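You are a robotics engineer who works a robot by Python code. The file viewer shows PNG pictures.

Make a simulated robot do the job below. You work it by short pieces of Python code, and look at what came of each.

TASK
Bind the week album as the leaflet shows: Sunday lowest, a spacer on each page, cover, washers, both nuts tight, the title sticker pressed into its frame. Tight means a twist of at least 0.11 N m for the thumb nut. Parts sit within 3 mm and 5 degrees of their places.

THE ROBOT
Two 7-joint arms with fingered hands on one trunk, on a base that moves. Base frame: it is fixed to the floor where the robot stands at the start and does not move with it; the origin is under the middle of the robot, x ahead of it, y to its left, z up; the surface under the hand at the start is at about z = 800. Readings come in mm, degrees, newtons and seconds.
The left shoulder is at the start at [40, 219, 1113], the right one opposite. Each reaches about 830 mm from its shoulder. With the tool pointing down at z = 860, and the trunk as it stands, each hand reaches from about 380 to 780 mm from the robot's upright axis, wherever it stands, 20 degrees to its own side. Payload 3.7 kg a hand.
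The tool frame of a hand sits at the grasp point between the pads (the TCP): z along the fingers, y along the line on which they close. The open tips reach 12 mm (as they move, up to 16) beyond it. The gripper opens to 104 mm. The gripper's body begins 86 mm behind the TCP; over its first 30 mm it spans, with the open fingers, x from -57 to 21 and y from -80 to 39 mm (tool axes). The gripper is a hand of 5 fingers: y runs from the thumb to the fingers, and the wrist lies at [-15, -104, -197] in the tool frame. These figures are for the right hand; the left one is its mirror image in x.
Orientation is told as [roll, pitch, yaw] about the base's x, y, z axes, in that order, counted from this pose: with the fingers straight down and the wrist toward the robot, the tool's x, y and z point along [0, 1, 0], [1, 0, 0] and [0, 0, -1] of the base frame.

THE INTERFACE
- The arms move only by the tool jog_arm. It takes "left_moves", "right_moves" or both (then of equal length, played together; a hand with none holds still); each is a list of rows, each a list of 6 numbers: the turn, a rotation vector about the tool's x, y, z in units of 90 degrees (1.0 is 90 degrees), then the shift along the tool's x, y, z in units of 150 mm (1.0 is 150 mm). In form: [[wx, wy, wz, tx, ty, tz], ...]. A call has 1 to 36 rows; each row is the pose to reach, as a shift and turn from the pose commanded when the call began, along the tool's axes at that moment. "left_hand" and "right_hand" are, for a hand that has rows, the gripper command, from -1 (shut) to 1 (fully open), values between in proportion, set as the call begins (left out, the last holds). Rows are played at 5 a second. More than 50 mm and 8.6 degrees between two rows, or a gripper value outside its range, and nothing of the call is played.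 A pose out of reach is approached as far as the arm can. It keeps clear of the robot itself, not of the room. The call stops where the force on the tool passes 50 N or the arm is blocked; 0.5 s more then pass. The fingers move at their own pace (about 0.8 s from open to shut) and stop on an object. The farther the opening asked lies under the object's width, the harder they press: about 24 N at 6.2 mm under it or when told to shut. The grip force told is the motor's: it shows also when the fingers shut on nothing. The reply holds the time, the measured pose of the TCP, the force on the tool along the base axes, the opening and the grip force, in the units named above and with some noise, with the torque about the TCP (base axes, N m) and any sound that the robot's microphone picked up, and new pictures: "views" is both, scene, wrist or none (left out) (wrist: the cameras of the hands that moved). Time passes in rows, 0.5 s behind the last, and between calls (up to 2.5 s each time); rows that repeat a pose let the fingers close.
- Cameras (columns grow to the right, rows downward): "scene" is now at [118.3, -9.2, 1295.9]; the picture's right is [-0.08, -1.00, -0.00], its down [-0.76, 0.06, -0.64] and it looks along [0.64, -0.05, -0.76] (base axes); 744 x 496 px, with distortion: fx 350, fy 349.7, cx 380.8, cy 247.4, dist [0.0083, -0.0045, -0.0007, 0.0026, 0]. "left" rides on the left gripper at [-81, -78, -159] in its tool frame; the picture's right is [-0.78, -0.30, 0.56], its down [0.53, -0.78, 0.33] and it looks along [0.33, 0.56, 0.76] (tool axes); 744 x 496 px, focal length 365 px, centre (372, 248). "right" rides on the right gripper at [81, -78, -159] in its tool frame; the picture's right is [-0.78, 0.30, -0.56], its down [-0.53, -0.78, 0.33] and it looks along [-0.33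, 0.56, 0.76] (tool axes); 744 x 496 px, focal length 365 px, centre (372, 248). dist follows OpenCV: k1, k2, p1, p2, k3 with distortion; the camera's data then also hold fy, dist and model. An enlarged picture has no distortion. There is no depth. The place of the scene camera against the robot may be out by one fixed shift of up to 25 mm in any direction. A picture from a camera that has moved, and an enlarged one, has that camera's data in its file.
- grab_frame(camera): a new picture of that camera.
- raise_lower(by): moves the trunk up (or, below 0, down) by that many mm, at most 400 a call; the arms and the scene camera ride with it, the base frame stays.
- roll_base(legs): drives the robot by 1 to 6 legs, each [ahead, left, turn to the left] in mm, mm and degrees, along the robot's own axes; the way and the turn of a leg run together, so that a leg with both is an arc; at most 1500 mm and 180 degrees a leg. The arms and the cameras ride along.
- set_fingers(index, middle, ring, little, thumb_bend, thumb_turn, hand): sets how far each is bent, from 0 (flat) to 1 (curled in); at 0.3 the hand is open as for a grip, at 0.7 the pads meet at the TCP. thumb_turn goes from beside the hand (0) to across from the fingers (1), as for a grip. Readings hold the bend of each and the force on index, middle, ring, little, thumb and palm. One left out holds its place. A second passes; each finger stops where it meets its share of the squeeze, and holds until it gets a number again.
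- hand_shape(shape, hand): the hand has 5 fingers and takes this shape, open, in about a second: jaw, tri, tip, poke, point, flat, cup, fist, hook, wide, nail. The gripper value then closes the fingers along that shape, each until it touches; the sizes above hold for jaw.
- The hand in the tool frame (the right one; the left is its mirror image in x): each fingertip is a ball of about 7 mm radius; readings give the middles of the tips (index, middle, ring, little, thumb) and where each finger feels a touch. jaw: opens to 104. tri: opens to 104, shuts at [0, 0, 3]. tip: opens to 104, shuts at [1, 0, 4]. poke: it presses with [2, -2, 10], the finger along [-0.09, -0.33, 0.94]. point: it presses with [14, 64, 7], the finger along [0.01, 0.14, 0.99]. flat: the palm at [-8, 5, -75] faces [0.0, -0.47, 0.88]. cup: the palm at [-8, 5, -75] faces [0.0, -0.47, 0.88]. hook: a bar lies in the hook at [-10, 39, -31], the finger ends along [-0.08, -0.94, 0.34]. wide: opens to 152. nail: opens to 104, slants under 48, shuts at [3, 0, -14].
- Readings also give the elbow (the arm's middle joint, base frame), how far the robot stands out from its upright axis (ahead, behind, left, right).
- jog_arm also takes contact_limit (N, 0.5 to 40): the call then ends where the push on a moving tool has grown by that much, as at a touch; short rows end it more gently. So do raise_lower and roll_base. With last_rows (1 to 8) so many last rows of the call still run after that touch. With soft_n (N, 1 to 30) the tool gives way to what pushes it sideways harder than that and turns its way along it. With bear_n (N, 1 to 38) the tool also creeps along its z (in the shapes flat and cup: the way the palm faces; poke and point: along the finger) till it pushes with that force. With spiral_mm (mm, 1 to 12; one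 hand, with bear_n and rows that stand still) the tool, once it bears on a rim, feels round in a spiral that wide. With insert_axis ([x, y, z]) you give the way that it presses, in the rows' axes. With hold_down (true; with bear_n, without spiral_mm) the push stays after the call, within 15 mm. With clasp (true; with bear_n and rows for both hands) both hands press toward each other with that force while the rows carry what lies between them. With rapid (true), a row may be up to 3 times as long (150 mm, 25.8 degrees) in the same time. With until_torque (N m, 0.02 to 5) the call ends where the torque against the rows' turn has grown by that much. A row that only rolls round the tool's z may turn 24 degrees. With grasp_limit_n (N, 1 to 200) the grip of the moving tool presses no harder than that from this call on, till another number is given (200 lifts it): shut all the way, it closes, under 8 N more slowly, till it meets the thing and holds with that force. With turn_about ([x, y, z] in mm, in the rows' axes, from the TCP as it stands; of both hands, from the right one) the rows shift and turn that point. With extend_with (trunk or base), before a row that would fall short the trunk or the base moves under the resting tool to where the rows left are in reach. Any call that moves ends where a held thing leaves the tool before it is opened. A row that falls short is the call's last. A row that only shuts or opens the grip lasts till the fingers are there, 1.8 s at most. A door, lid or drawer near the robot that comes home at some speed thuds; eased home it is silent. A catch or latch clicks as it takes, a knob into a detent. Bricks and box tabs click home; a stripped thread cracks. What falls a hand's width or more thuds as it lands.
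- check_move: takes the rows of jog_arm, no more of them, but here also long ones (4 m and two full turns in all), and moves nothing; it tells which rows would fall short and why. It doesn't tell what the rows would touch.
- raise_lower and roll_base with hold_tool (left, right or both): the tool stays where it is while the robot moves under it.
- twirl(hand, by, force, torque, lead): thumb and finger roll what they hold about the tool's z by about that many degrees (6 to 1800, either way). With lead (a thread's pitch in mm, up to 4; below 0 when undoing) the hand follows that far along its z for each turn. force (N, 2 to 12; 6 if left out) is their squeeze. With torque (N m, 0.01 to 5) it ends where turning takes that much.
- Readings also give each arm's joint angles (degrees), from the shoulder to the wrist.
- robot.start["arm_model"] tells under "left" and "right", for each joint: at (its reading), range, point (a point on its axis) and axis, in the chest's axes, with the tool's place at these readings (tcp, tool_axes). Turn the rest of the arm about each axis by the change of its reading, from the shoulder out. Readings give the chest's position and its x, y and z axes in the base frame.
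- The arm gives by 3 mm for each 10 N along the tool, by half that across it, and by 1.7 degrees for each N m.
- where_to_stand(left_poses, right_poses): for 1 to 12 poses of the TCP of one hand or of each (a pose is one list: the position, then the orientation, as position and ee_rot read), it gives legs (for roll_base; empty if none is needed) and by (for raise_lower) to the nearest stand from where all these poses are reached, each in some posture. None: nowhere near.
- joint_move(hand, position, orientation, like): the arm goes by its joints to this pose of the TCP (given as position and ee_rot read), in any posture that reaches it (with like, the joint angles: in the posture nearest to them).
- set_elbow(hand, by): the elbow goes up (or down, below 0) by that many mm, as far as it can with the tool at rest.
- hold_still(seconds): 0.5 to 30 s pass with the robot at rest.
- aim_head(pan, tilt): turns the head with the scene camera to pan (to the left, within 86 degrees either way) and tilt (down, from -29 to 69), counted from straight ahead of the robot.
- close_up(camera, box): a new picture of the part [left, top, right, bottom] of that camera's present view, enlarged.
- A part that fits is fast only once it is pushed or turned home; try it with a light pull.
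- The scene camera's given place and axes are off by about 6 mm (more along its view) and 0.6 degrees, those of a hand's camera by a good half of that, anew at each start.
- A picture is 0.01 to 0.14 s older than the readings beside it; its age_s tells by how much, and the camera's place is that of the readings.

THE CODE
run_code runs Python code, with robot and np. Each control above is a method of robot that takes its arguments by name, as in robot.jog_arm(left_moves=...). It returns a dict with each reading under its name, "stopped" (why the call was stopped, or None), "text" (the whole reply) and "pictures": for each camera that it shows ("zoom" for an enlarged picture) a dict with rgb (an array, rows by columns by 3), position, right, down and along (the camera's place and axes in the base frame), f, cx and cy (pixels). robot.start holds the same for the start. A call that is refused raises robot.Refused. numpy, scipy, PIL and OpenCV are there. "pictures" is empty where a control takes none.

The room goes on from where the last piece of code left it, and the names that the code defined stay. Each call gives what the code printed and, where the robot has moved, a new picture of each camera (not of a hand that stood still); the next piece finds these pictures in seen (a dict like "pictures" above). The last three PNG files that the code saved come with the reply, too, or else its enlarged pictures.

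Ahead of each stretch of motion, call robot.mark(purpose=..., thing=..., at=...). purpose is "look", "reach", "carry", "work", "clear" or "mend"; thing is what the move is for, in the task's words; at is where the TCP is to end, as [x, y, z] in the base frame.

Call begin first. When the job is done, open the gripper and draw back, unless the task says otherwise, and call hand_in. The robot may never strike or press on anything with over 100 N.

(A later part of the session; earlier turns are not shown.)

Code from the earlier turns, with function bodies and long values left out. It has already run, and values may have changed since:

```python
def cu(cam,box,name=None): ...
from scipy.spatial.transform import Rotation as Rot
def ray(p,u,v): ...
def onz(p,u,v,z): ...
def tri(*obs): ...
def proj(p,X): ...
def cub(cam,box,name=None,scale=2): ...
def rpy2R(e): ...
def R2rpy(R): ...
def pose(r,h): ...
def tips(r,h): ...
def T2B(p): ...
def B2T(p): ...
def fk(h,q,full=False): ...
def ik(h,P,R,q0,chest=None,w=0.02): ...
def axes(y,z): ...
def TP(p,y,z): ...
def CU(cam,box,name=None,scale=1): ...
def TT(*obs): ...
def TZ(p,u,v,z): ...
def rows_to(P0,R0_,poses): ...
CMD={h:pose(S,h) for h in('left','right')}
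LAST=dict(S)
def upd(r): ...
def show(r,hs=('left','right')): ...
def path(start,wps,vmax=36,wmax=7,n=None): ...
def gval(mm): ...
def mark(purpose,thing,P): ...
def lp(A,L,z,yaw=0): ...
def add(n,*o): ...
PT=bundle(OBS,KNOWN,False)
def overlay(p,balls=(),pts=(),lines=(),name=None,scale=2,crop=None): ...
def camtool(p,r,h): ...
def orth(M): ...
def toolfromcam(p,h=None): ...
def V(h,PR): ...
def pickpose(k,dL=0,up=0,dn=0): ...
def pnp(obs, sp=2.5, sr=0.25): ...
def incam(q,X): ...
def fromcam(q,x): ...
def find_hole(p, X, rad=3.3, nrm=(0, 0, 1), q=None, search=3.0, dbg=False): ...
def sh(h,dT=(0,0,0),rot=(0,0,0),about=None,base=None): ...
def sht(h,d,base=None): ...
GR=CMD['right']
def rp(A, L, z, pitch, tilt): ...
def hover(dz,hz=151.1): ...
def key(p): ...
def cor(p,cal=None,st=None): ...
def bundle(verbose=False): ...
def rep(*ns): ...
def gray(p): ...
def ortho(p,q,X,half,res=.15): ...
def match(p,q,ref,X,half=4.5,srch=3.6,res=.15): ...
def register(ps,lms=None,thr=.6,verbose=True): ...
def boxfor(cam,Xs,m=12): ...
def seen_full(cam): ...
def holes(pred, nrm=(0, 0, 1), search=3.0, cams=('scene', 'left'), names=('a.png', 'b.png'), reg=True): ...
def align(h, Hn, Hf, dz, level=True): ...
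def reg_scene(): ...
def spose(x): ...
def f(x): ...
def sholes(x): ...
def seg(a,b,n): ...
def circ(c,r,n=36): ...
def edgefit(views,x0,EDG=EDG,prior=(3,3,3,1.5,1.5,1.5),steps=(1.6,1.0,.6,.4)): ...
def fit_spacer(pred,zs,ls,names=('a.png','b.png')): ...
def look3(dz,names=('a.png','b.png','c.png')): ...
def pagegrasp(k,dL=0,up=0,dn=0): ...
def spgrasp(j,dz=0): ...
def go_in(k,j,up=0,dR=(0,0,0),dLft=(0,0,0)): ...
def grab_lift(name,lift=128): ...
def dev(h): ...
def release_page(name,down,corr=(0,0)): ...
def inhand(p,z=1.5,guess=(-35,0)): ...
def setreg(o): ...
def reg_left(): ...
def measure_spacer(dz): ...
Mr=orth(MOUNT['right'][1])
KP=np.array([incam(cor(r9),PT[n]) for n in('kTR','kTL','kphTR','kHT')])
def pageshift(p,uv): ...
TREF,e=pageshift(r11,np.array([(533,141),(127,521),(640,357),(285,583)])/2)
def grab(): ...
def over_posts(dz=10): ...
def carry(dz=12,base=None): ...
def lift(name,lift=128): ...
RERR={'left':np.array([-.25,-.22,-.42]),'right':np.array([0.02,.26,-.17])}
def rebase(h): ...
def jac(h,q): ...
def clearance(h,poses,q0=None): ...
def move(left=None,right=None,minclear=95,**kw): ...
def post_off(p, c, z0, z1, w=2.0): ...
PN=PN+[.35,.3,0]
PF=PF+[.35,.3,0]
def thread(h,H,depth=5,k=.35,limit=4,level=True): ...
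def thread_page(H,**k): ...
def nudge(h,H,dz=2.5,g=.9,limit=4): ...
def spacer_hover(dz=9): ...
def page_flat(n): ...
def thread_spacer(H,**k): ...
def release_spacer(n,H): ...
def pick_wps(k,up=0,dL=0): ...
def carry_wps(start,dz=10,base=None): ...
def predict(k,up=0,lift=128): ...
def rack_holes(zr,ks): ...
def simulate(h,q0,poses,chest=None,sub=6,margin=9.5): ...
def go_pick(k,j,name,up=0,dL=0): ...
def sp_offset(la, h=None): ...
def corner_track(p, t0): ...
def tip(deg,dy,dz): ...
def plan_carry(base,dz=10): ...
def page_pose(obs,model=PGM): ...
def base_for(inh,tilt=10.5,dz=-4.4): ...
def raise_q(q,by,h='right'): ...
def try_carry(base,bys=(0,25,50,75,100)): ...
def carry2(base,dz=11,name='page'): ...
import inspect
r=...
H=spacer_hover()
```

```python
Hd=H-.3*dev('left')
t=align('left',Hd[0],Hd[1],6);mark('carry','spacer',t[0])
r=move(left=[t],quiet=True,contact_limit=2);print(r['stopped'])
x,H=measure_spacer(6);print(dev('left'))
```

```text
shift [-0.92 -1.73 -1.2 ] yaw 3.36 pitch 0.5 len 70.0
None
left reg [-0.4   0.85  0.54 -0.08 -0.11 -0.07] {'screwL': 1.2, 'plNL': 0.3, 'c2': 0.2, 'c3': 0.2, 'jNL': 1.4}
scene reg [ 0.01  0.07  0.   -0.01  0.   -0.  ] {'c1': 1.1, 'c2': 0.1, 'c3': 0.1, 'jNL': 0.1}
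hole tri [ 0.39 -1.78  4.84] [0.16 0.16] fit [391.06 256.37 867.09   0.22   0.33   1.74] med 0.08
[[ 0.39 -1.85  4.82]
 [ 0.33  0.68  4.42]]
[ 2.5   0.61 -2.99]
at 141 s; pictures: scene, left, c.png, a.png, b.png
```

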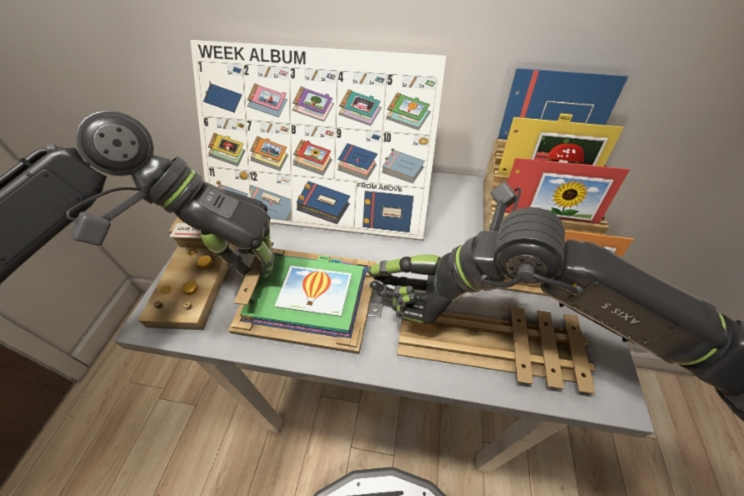

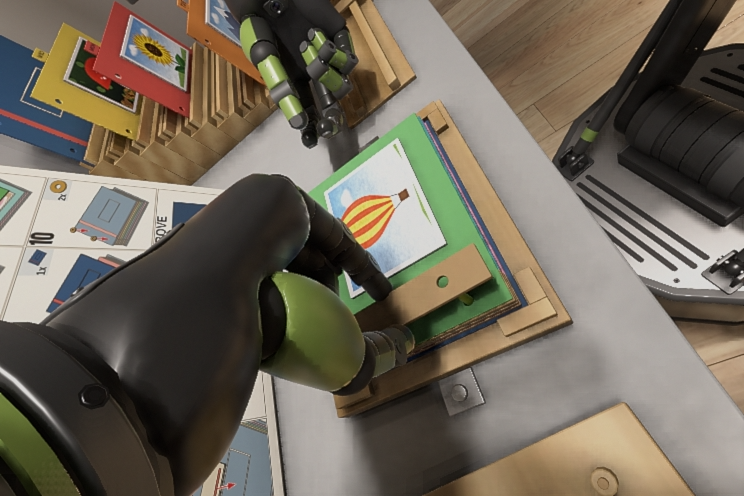

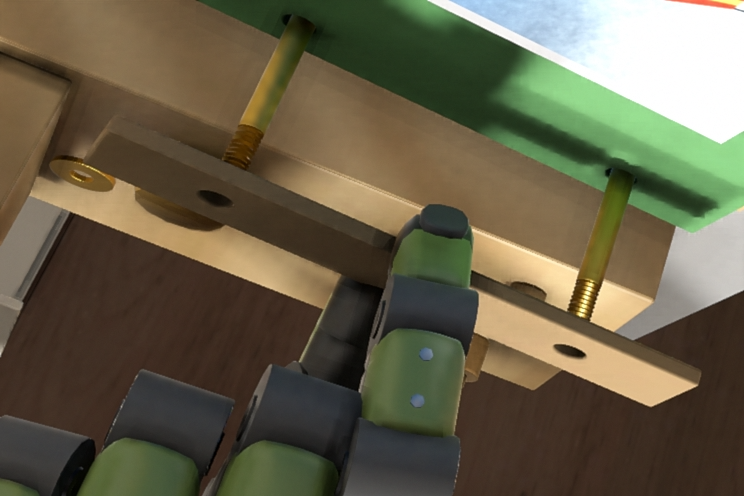

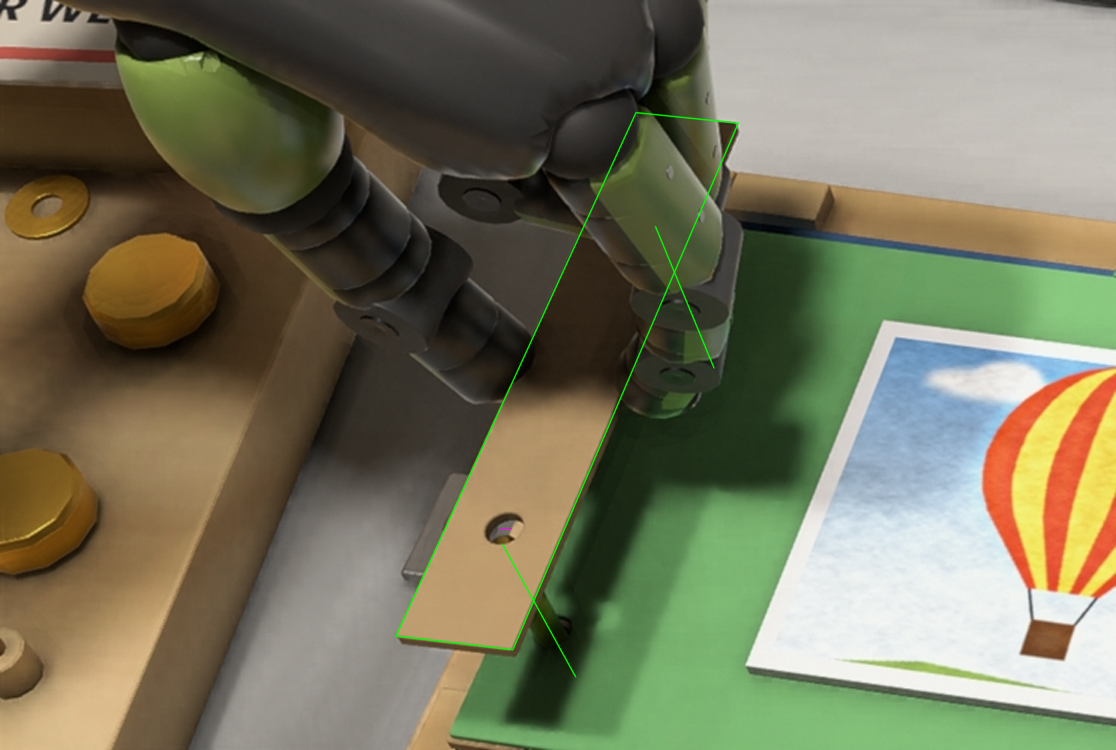

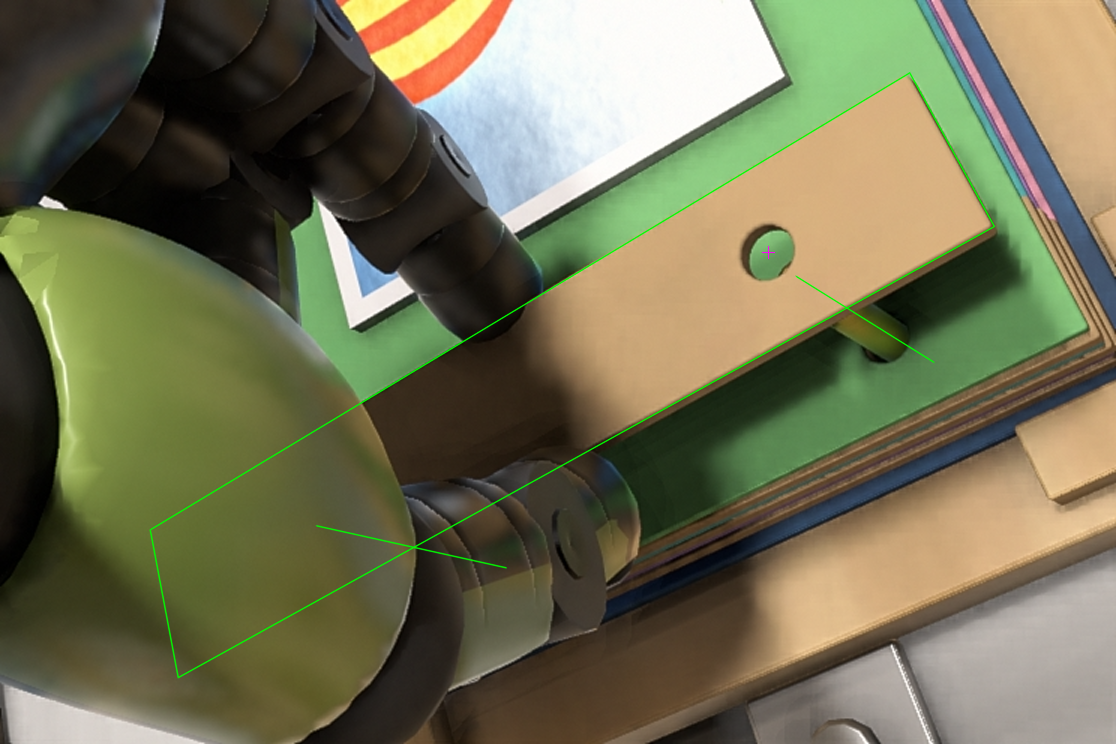

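```python
def rdev(h):
    return B2T(np.degrees(Rot.from_matrix(pose(LAST,h)[1]@CMD[h][1].T).as_rotvec()))-RERR[h]
print(rdev('left'),RERR['left'],LAST['left_joint angles'])
print(robot.grab_frame(camera='left').keys())
```

```text
[ 0.04  0.11 -0.26] [-0.25 -0.22 -0.42] [60.4, 45.7, -55.8, 96.4, 102.0, -83.0, -56.7]
dict_keys(['stopped', 'text', 'taken', 'pictures'])
at 141 s; pictures: none, as the robot has not moved
```

```python
mark('carry','spacer',sh('left',(0,0,-11))[0])
H2=H.copy();H2[0,1]+=.25;H2[1,1]-=.25
H=thread_spacer(H2,k=.15)
```

```text
shift [0.02 0.68 0.  ] yaw -1.66 pitch -0.33 len 69.99
None [391.85 255.88 858.8 ] [ 0.8  -0.73  1.1 ]
left reg [-0.42  1.17  0.36  0.09 -0.05 -0.02] {'screwL': 1.0, 'plNL': 2.5, 'c2': 0.3, 'c3': 0.8, 'jNL': 0.8}
scene reg [-0.    0.08 -0.02 -0.01 -0.   -0.  ] {'c1': 1.1, 'c2': 0.2, 'c3': 0.0, 'jNL': 0.0}
hole tri [ 1.03 -0.37 -5.56] [0.37 0.37] fit [391.96 256.45 856.59  -0.75   0.69  -0.41] med 0.05
[[ 1.28 -0.45 -5.46]
 [ 1.25 -0.55 -6.3 ]]
[ 2.97  0.19 -1.5 ]
at 142 s; pictures: scene, left, c.png, a.png, b.png
```

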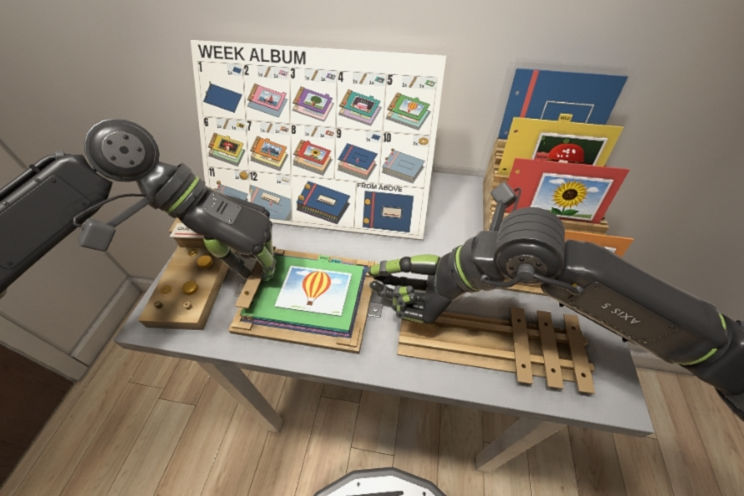

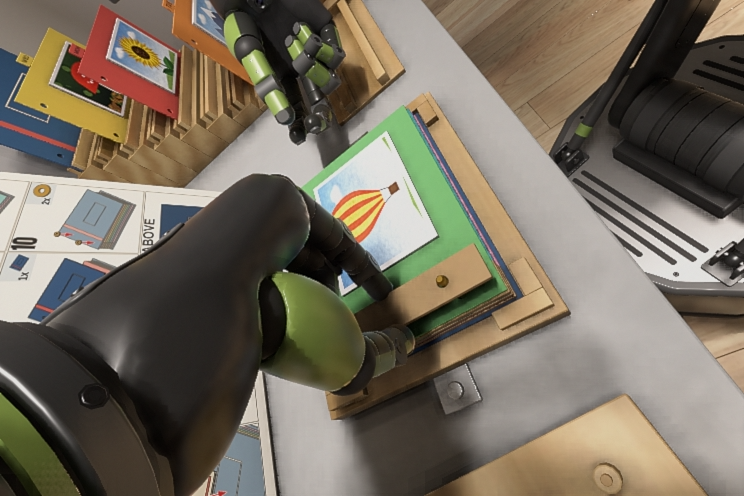

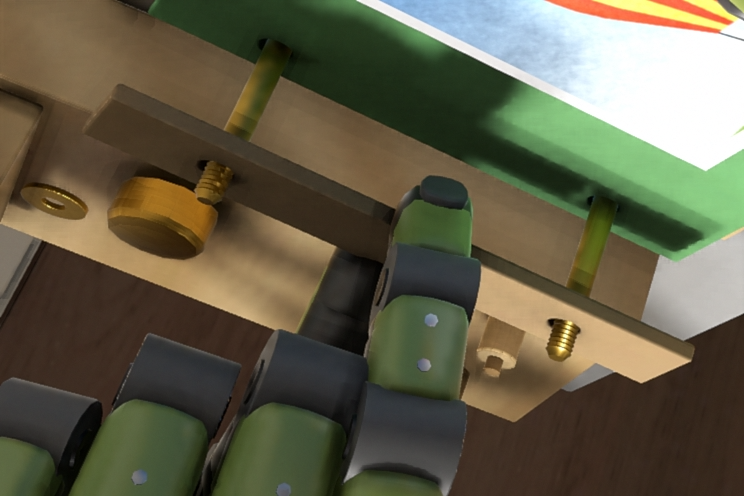

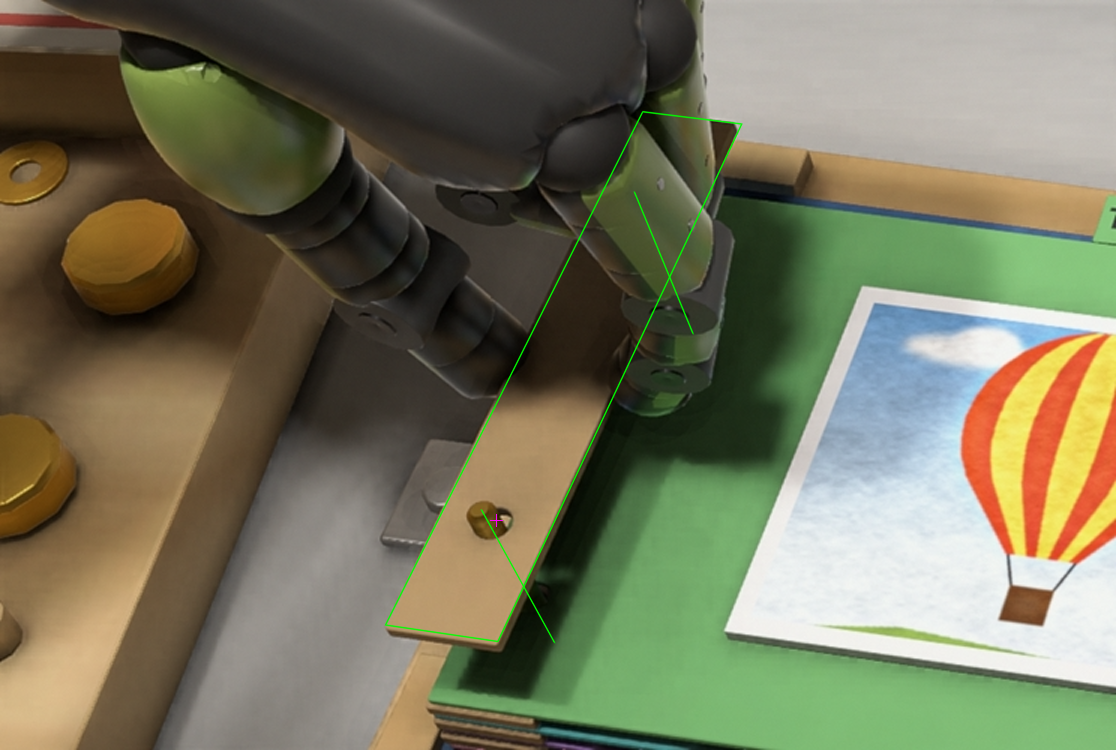

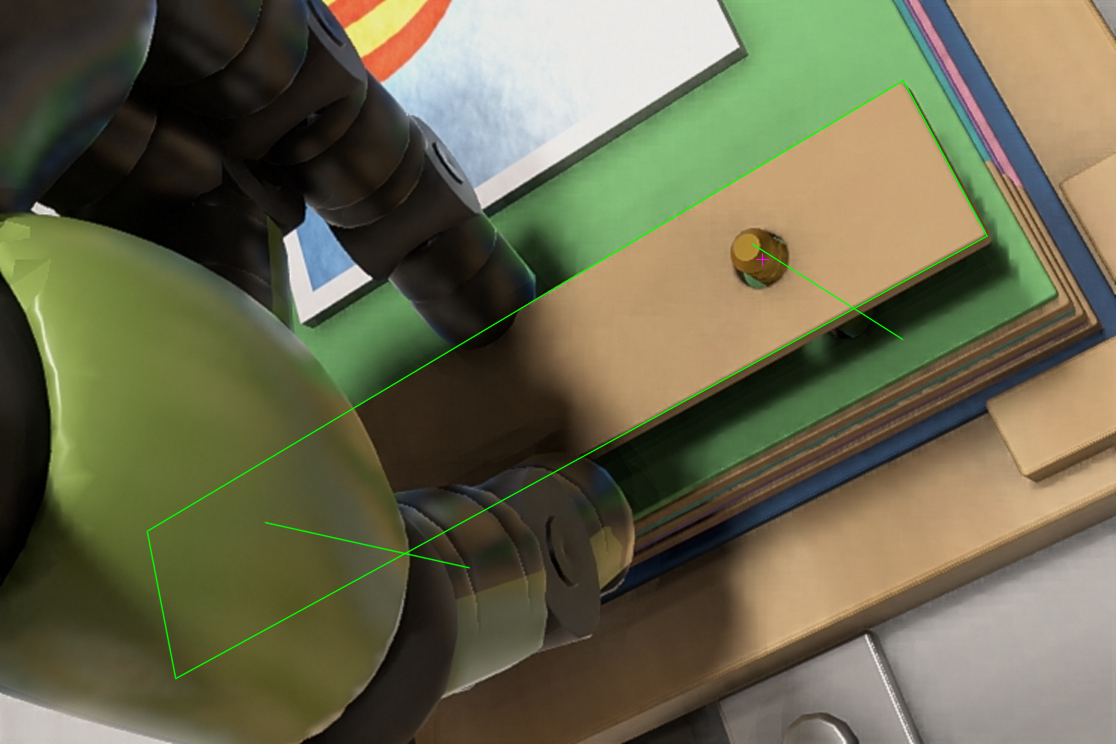

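```python
r=release_spacer(4,H)
```

```text
STOP: stopped in row 3 (left hand): the force on the tool changed by as much as was asked; the commanded pose now lies on the row's line, as far along as the tool got
stopped in row 3 (left hand): the force on the tool changed by as much as was asked; the commanded pose now lies on the row's line, as far along as the tool got [390.49 257.2  858.7 ] [ 0.37  1.02 -1.5 ]
at 143 s; pictures: scene
```

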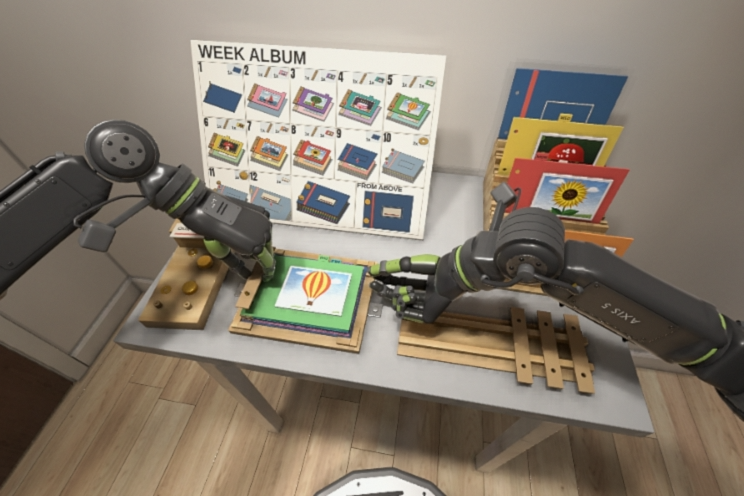

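```python
x,H=measure_spacer(-6);print(dev('left'),B2T(CMD['left'][0]),LAST['left_finger forces'],LAST['left_touch'])
```

```text
left reg [-0.07  0.35  0.47  0.04  0.01  0.03] {'screwL': 0.8, 'plNL': 2.7, 'c2': 0.1, 'c3': 1.1, 'jNL': 0.4}
scene reg [ 0.01  0.08  0.   -0.01  0.   -0.  ] {'c1': 1.0, 'c2': 0.1, 'c3': 0.1, 'jNL': 0.1}
hole tri [ 0.75 -0.45 -6.72] [0.33 0.33] fit [391.63 256.62 855.7    0.37   0.25   0.01] med 0.05
[[ 0.95 -0.54 -6.62]
 [ 0.92 -0.13 -6.92]]
[ 0. -0.  0.] [386.99 255.9  859.6 ] [6.9, 0.0, 0.1, 0.0, 7.0, 0.1] [[-0.1, 10.7, 2.6], None, None, None, [0.0, -8.8, 3.4]]
at 143 s; pictures: c.png, a.png, b.png
```

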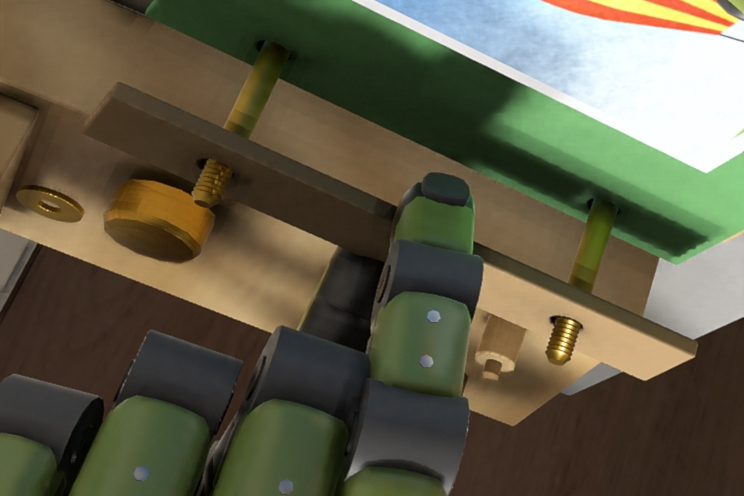

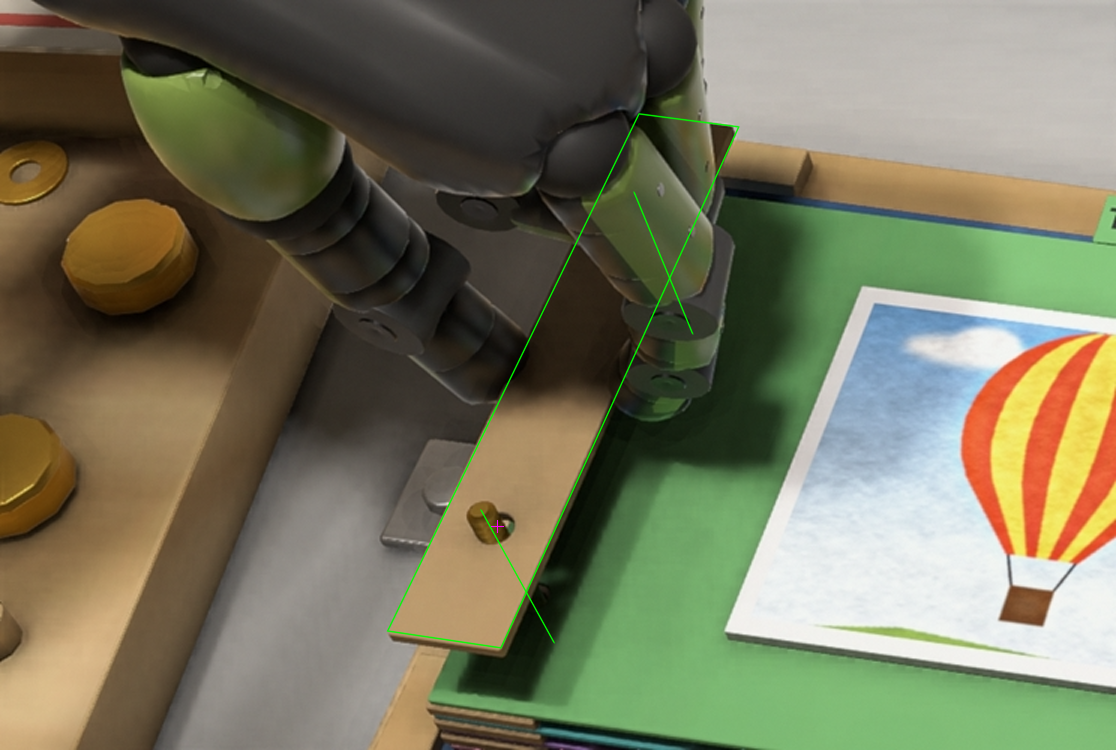

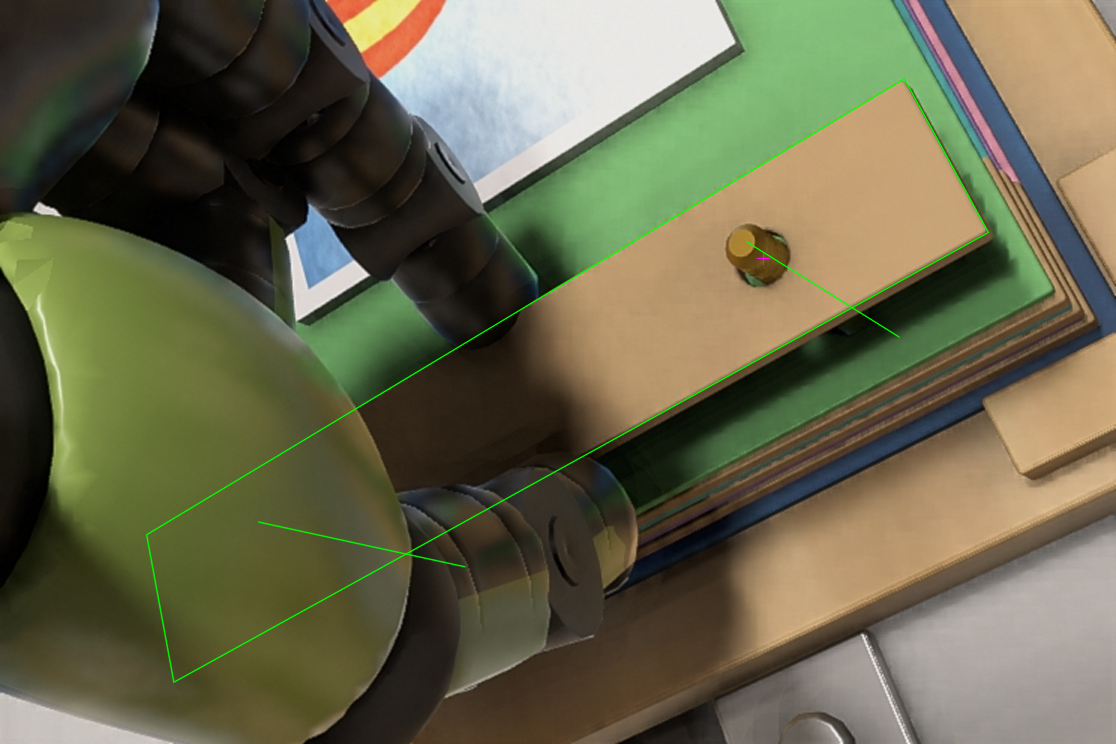

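```python
src=inspect.getsource(release_spacer).replace("contact_limit=3","contact_limit=4.5").replace("PM)*.5","PM)*.8")
exec(src)
r=release_spacer(4,H)
```

```text
None [388.96 255.49 845.2 ] [-0.16  1.09  0.4 ]
at 147 s; pictures: scene, left, a.png, c.png
```

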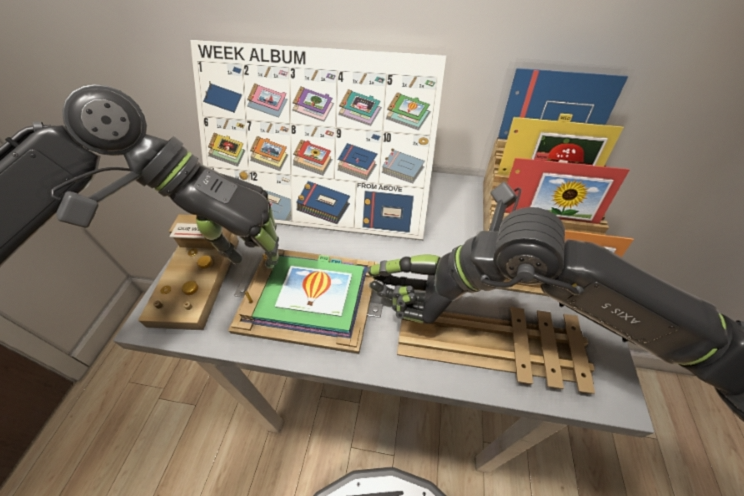

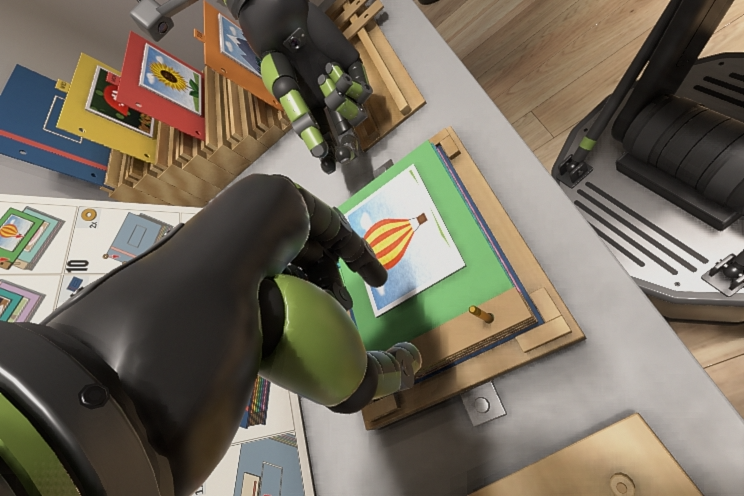

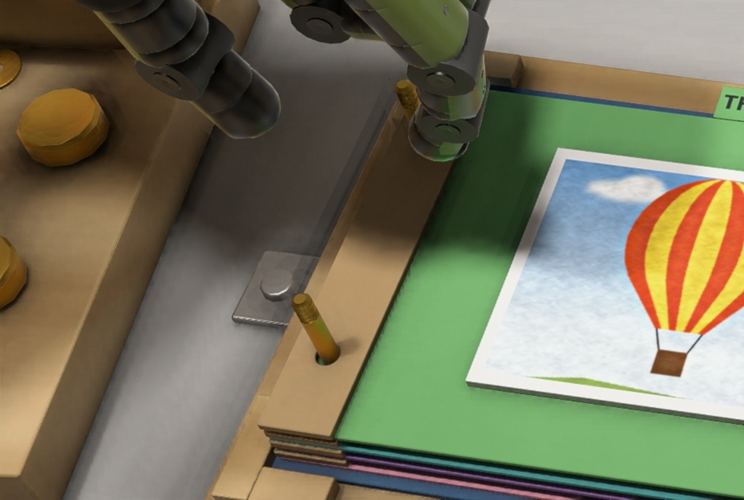

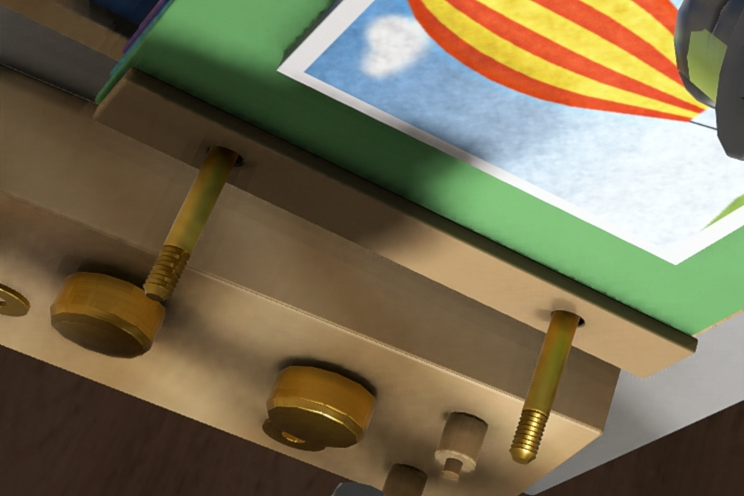

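```python
print(GR[0],B2T(GR[0]),B2T(GR[1].T).round(3) if False else [B2T(GR[1][:,i]).round(3) for i in range(3)])
zr=CU('scene',[470,55,650,300],'a.png')
print([k for k in PT]);print(TREF)
print(B2T(pagegrasp(5,7.4)[0]))
```

```text
[ 537.95 -412.95  920.14] [ 620.44 -273.8   920.14] [array([ 0.14, -0.  ,  0.99]), array([ 0.99,  0.  , -0.14]), array([0., 1., 0.])]
['pfb', 'pnb', 'pft', 'pnt', 'bFL', 'bFR', 'bNR', 'bNL', 'jFR', 'screw', 'wn', 'pegL', 'pegR', 'oTL', 'oTR', 'oHT', 'oHB', 'pTL', 'pTR', 'pHT', 'gTL', 'gTR', 'gHT', 'rTR', 'rHT', 'kHT', 'kTL', 'yHT', 'yTL', 'tHT', 'tTL', 'cHT', 'cTL', 's1f', 's1n', 's2f', 's3f', 's4f', 's5f', 's6f', 's7f', 's4n', 's5n', 's6n', 's7n', 'lf1', 'lf2', 'lf3', 'lf4', 'lf5', 'lfTR', 'ophTR', 'ophBR', 'railf', 'kTR', 'ktab', 'kphTR', 'rphTR', 'yphTR', 'yTR', 'tTR', 'cTR', 's2n', 's3n', 's1NL', 's1NR', 'wf', 'nn', 'nf', 'screwL', 'plNL', 'plFL', 'stNR', 'c1', 'c2', 'c3', 'jNL', 'p1hn', 'p1hf', 'p1NL', 'p1FL', 'p1ph', 'p1phN', 'k_ph', 'k_phN', 'k_FL']
[  8.95 -12.38 -32.3 ]
[ 653.49 -266.55  934.07]
at 147 s; pictures: a.png
```

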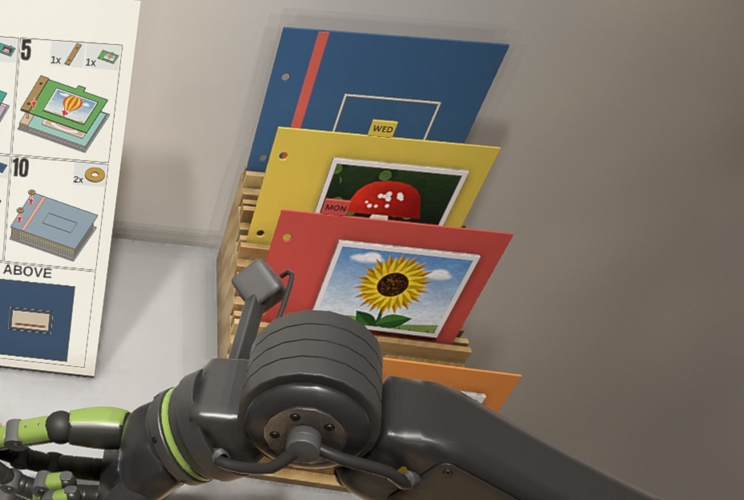

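```python
exec(inspect.getsource(go_pick).replace("pick_wps(k,up,0)","pick_wps(k,up,dL)"))
r,ra,la=go_pick(5,4,'Wednesday page',up=3,dL=7.4)
print(sp_offset(la),dev('right'),dev('left'))
```

```text
gap [124. 131. 139. 149. 160. 171. 182. 193. 203. 212. 218. 222. 218. 209. 195. 178. 157. 127. 102.  89.]
every row is in reach
t 153.0 stopped None chest [2.3, -3.0, 1109.9]
left T [ 363.23 -144.79  846.2 ] err [4.13 0.63 1.3 ] [-0.3 -0.2 -0.1] F [-0.17 -0.56 -0.6 ] M [-0.03 -0.01  0.  ] gap 24.0 gf 0.0 [0.0, 0.0, 0.1, 0.0, 0.0, 0.1]
   q [74.1, -5.7, -85.9, 86.9, 82.4, -58.0, -14.6] elb [ 296.  246. 1026.] tips [[0.1, 20.0, 3.9], [9.3, -4.7, -46.5], [24.9, -8.1, -55.0], [36.9, -8.1, -61.5], [-0.2, -20.0, 3.1]]
right T [ 658.5  -289.07  935.  ] err [ 4.58  1.48 -2.04] [ 0.1  -0.1   0.39] F [-0.1  -0.44 -0.6 ] M [ 0.01 -0.01  0.03] gap 10.2 gf 0.0 [0.0, 0.0, 0.0, 0.1, 0.1, 0.0]
   q [33.3, 39.1, 18.4, 51.1, -77.3, 76.9, -165.0] elb [ 284. -368.  920.] tips [[9.4, 11.6, 4.7], [-8.8, 11.6, 3.0], [-25.6, -7.2, -55.9], [-36.3, -7.8, -62.5], [-0.1, -12.4, 2.9]]
(array([ 0.64, -0.77]), np.float64(28.42106544744661), np.float32(9.294457)) [ 0.88  2.08 -2.14] [ 0.63 -0.67  2.2 ]
at 153 s; pictures: scene, right, left, a.png, b.png
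```

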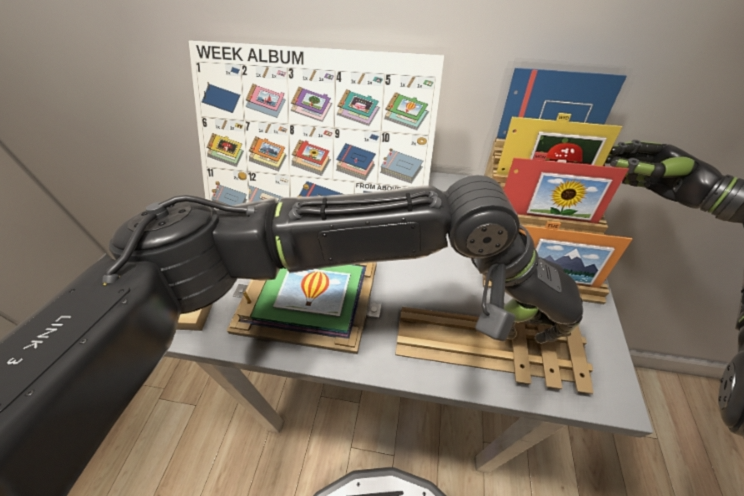

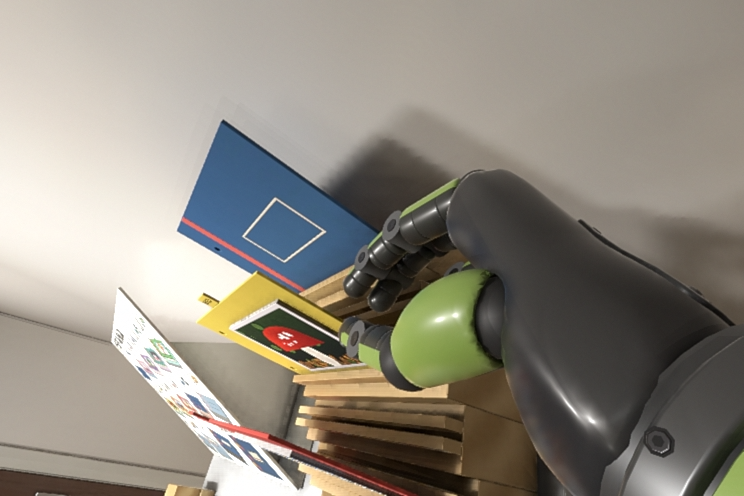

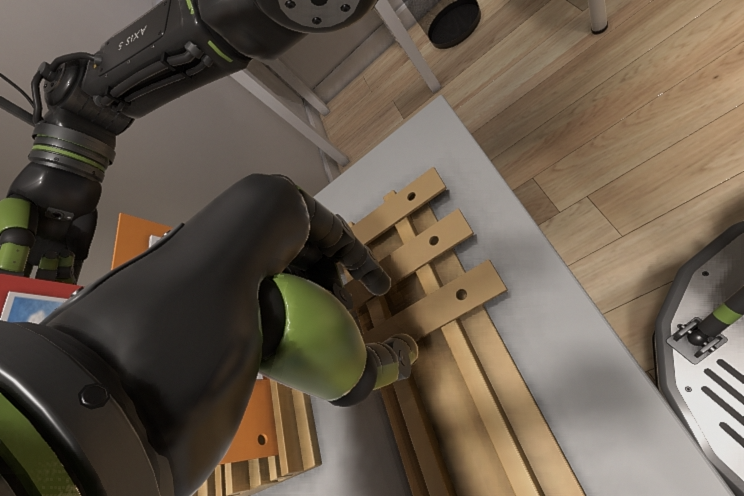

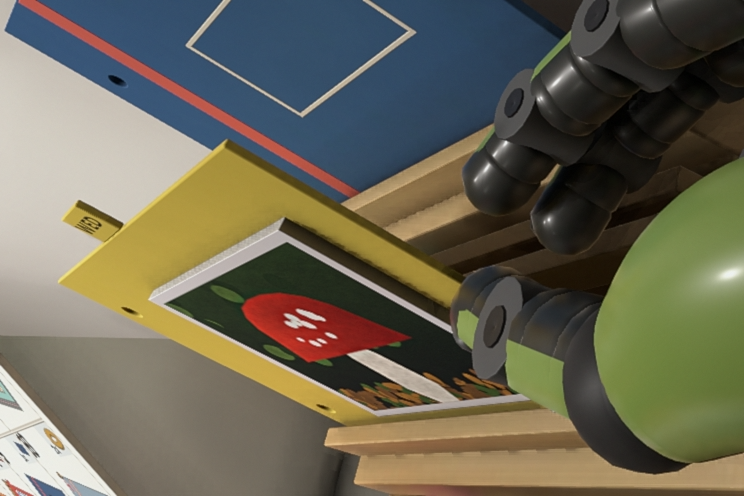

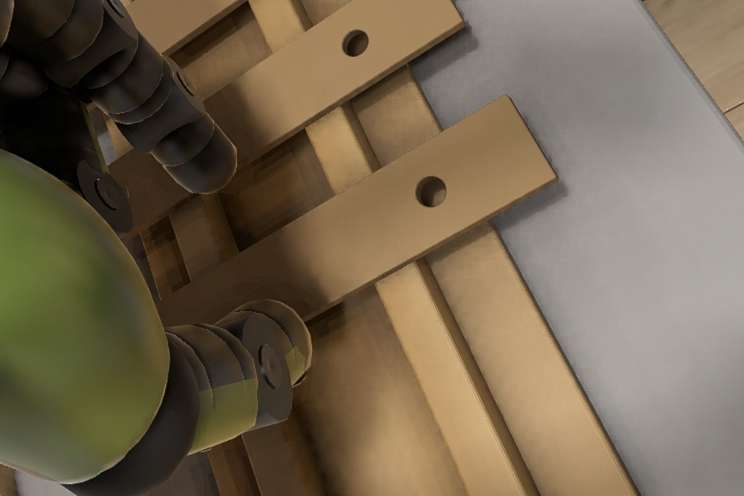

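```python
t,e=pageshift(ra,[(224,140),(58,281),(284,219),(130,311)]);print(t-TREF,e)
t2=corner_track(ra,t);print(t2-TREF)
P_,R_=CMD['right'];g=pagegrasp(5,0,3);print(g[1].T@(P_+R_@(t2-TREF)-g[0]))
```

```text
[-4.4   1.92 33.72] 4.788501957827009
[-5.08  4.05 43.49]
[-5.08  4.05 26.89]
at 153 s; pictures: none, as the robot has not moved
```

```python
reg_scene()
zs=CU('scene',[490,100,650,207],'a.png')
ra2=CU('right',[190,255,340,355],'b.png')
print(KP,Mr)
```

```text
scene reg [-0.01  0.08 -0.01 -0.01 -0.   -0.  ] {'c1': 0.5, 'c2': 0.0, 'c3': 0.1, 'jNL': 0.1}
[[ -51.62    5.04  194.99]
 [-144.3    57.72  321.32]
 [ -46.39   23.51  211.63]
 [-121.85   67.05  321.3 ]] [[-0.77 -0.54 -0.34]
 [ 0.3  -0.78  0.56]
 [-0.56  0.33  0.76]]
at 153 s; pictures: a.png, b.png
```

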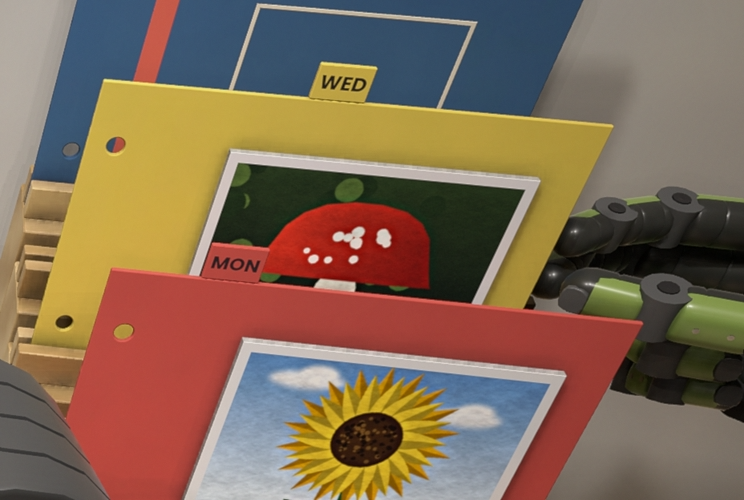

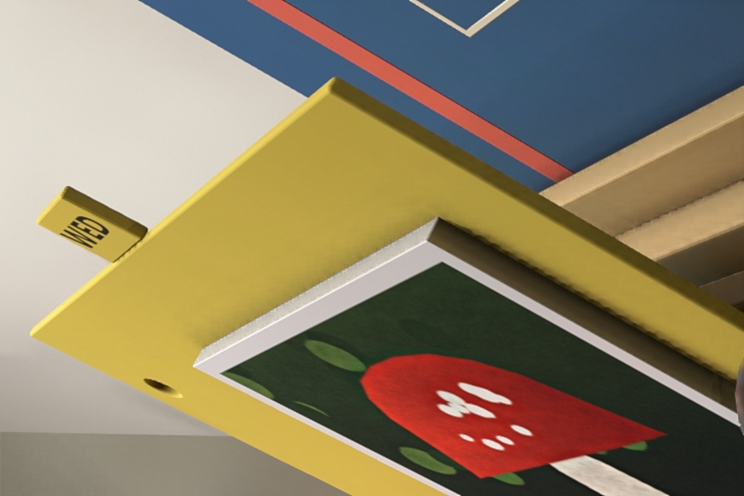

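```python
print(TT((zs,613,126),(ra2,331,86)),TT((zs,104,81),(ra2,31,334)),TT((zs,541,181),(ra2,428,240)),TT((zs,116,146),(ra2,163,388)))
print(B2T(PT['yTR']),B2T(PT['yTL']),B2T(PT['yphTR']),B2T(PT['yHT']))
t,e=pageshift(ra2,[(331,86),(31,334),(428,240),(163,388)]);print(t-TREF,e)
t2=corner_track(ra2,t);print(t2-TREF)
print(g[1].T@(P_+R_@(t2-TREF)-g[0]))
Pc,Rc=toolfromcam(ra2);X=T2B(TT((zs,613,126),(ra2,331,86))[0]);print(Rc.T@(X-Pc), B2T(Pc))
```

```text
(array([ 660.4 , -273.13,  992.48]), array([0.54, 0.54])) (array([ 662.9 , -108.01,  992.92]), array([0.26, 0.26])) (array([ 654.34, -257.64,  973.96]), array([0.5, 0.5])) (array([ 659.21, -117.95,  971.02]), array([0.32, 0.32]))
[ 664.5  -281.04  992.41] [ 664.74 -115.55  992.69] [ 657.52 -265.02  974.16] [ 661.07 -125.42  971.11]
[-5.47  2.32 37.93] 3.727940047122104
[-5.49  5.51 51.08]
[-5.49  5.51 34.48]
[55.04 -4.26 15.63] [ 656.96 -288.41  937.28]
at 153 s; pictures: none, as the robot has not moved
```

```python
ht=TT((zs,116,146),(ra2,163,388))[0];hb,e=TT((zs,65,322),(ra,326,408));print(hb,e,ht-hb,np.degrees(np.arctan2((ht-hb)[0],(ht-hb)[2])))
for X in (ht,hb): print(Rc.T@(T2B(X)-Pc))
print('good TR',np.array([81,-78,-159])+Mr@KP[0]+TREF,'TL',np.array([81,-78,-159])+Mr@KP[1]+TREF,'hole',np.array([81,-78,-159])+Mr@KP[3]+TREF)
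print(Rc.T@(T2B([662.9,-108,992.9])-Pc))
```

```text
[ 649.36 -117.88  901.91] [0.33 0.33] [ 9.85 -0.07 69.11] 8.111580007756196
[ 32.72  -1.62 170.67]
[-37.09  -1.66 170.33]
good TR [ 61.79  -1.38 -12.42] TL [ 62.91   0.27 152.87] hole [ 40.52  -0.31 143.4 ]
[ 54.84  -0.99 180.74]
at 153 s; pictures: none, as the robot has not moved
```

```python
q=cor(ra2);C=Rc.T@(np.array(q['position'])-Pc);M2=Rc.T@np.array([q['right'],q['down'],q['along']]).T
print(C,M2.round(3))
for i,n in enumerate(['TR','TL','ph','hole']): print(n,C+M2@(KP[i]+TREF@Mr))
print(B2T(LAST['right_position']),B2T(Pc),B2T(CMD['right'][0]))
```

```text
[  78.46  -76.84 -157.38] [[-0.78 -0.53 -0.34]
 [ 0.3  -0.78  0.55]
 [-0.56  0.32  0.76]]
TR [ 58.21  -1.32 -10.37]
TL [ 58.76  -0.75 154.93]
ph [38.64 -5.11  5.38]
hole [ 36.41  -1.42 145.38]
[ 658.5  -289.07  935.  ] [ 656.96 -288.41  937.28] [ 653.92 -290.55  937.04]
at 153 s; pictures: none, as the robot has not moved
```

```python
tR=sht('right',(0,-1.5,21));tL=sh('left',(.5,.6,-1.3),base=spgrasp(4))
r=move(left=[tL],right=[tR],vmax=9,contact_limit=3,views='both')
ra=CU('right',[180,220,440,400],'a.png');la=CU('left',[320,225,560,405],'b.png');zs=CU('scene',[490,100,650,207],'c.png')
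print(sp_offset(la),dev('right'),dev('left'))
```

```text
t 154.6 stopped None chest [2.3, -2.9, 1109.9]
left T [ 361.62 -144.98  820.3 ] err [ 2.02 -0.16  0.7 ] [-0.3 -0.2 -0.1] F [-1.02 -0.87 -0.1 ] M [ 0.   -0.01  0.  ] gap 24.0 gf 0.0 [0.0, 0.0, 0.1, 0.0, 0.1, 0.0]
   q [71.4, -5.5, -87.7, 85.6, 80.7, -56.1, -16.2] elb [ 290.  243. 1011.] tips [[0.1, 20.0, 3.9], [9.3, -4.7, -46.5], [24.9, -8.1, -55.0], [36.9, -8.1, -61.5], [-0.2, -20.0, 3.1]]
right T [ 655.52 -267.15  939.6 ] err [3.09 2.4  2.35] [ 0.2  -0.1   0.37] F [0.56 0.65 0.2 ] M [-0.02 -0.    0.02] gap 10.2 gf 0.1 [0.0, 0.1, 0.0, 0.0, 0.1, 0.1]
   q [30.5, 37.4, 18.2, 57.7, -77.7, 73.9, -161.5] elb [ 276. -360.  907.] tips [[9.4, 11.6, 4.7], [-8.8, 11.6, 3.0], [-25.6, -7.2, -55.9], [-36.3, -7.8, -62.5], [-0.1, -12.4, 2.9]]
(array([-0.13, -1.27]), np.float64(-0.23921057831307735), np.float32(9.3374815)) [-0.61  3.    2.25] [-1.48 -1.46  1.6 ]
at 155 s; pictures: scene, right, left, a.png, b.png, c.png
```

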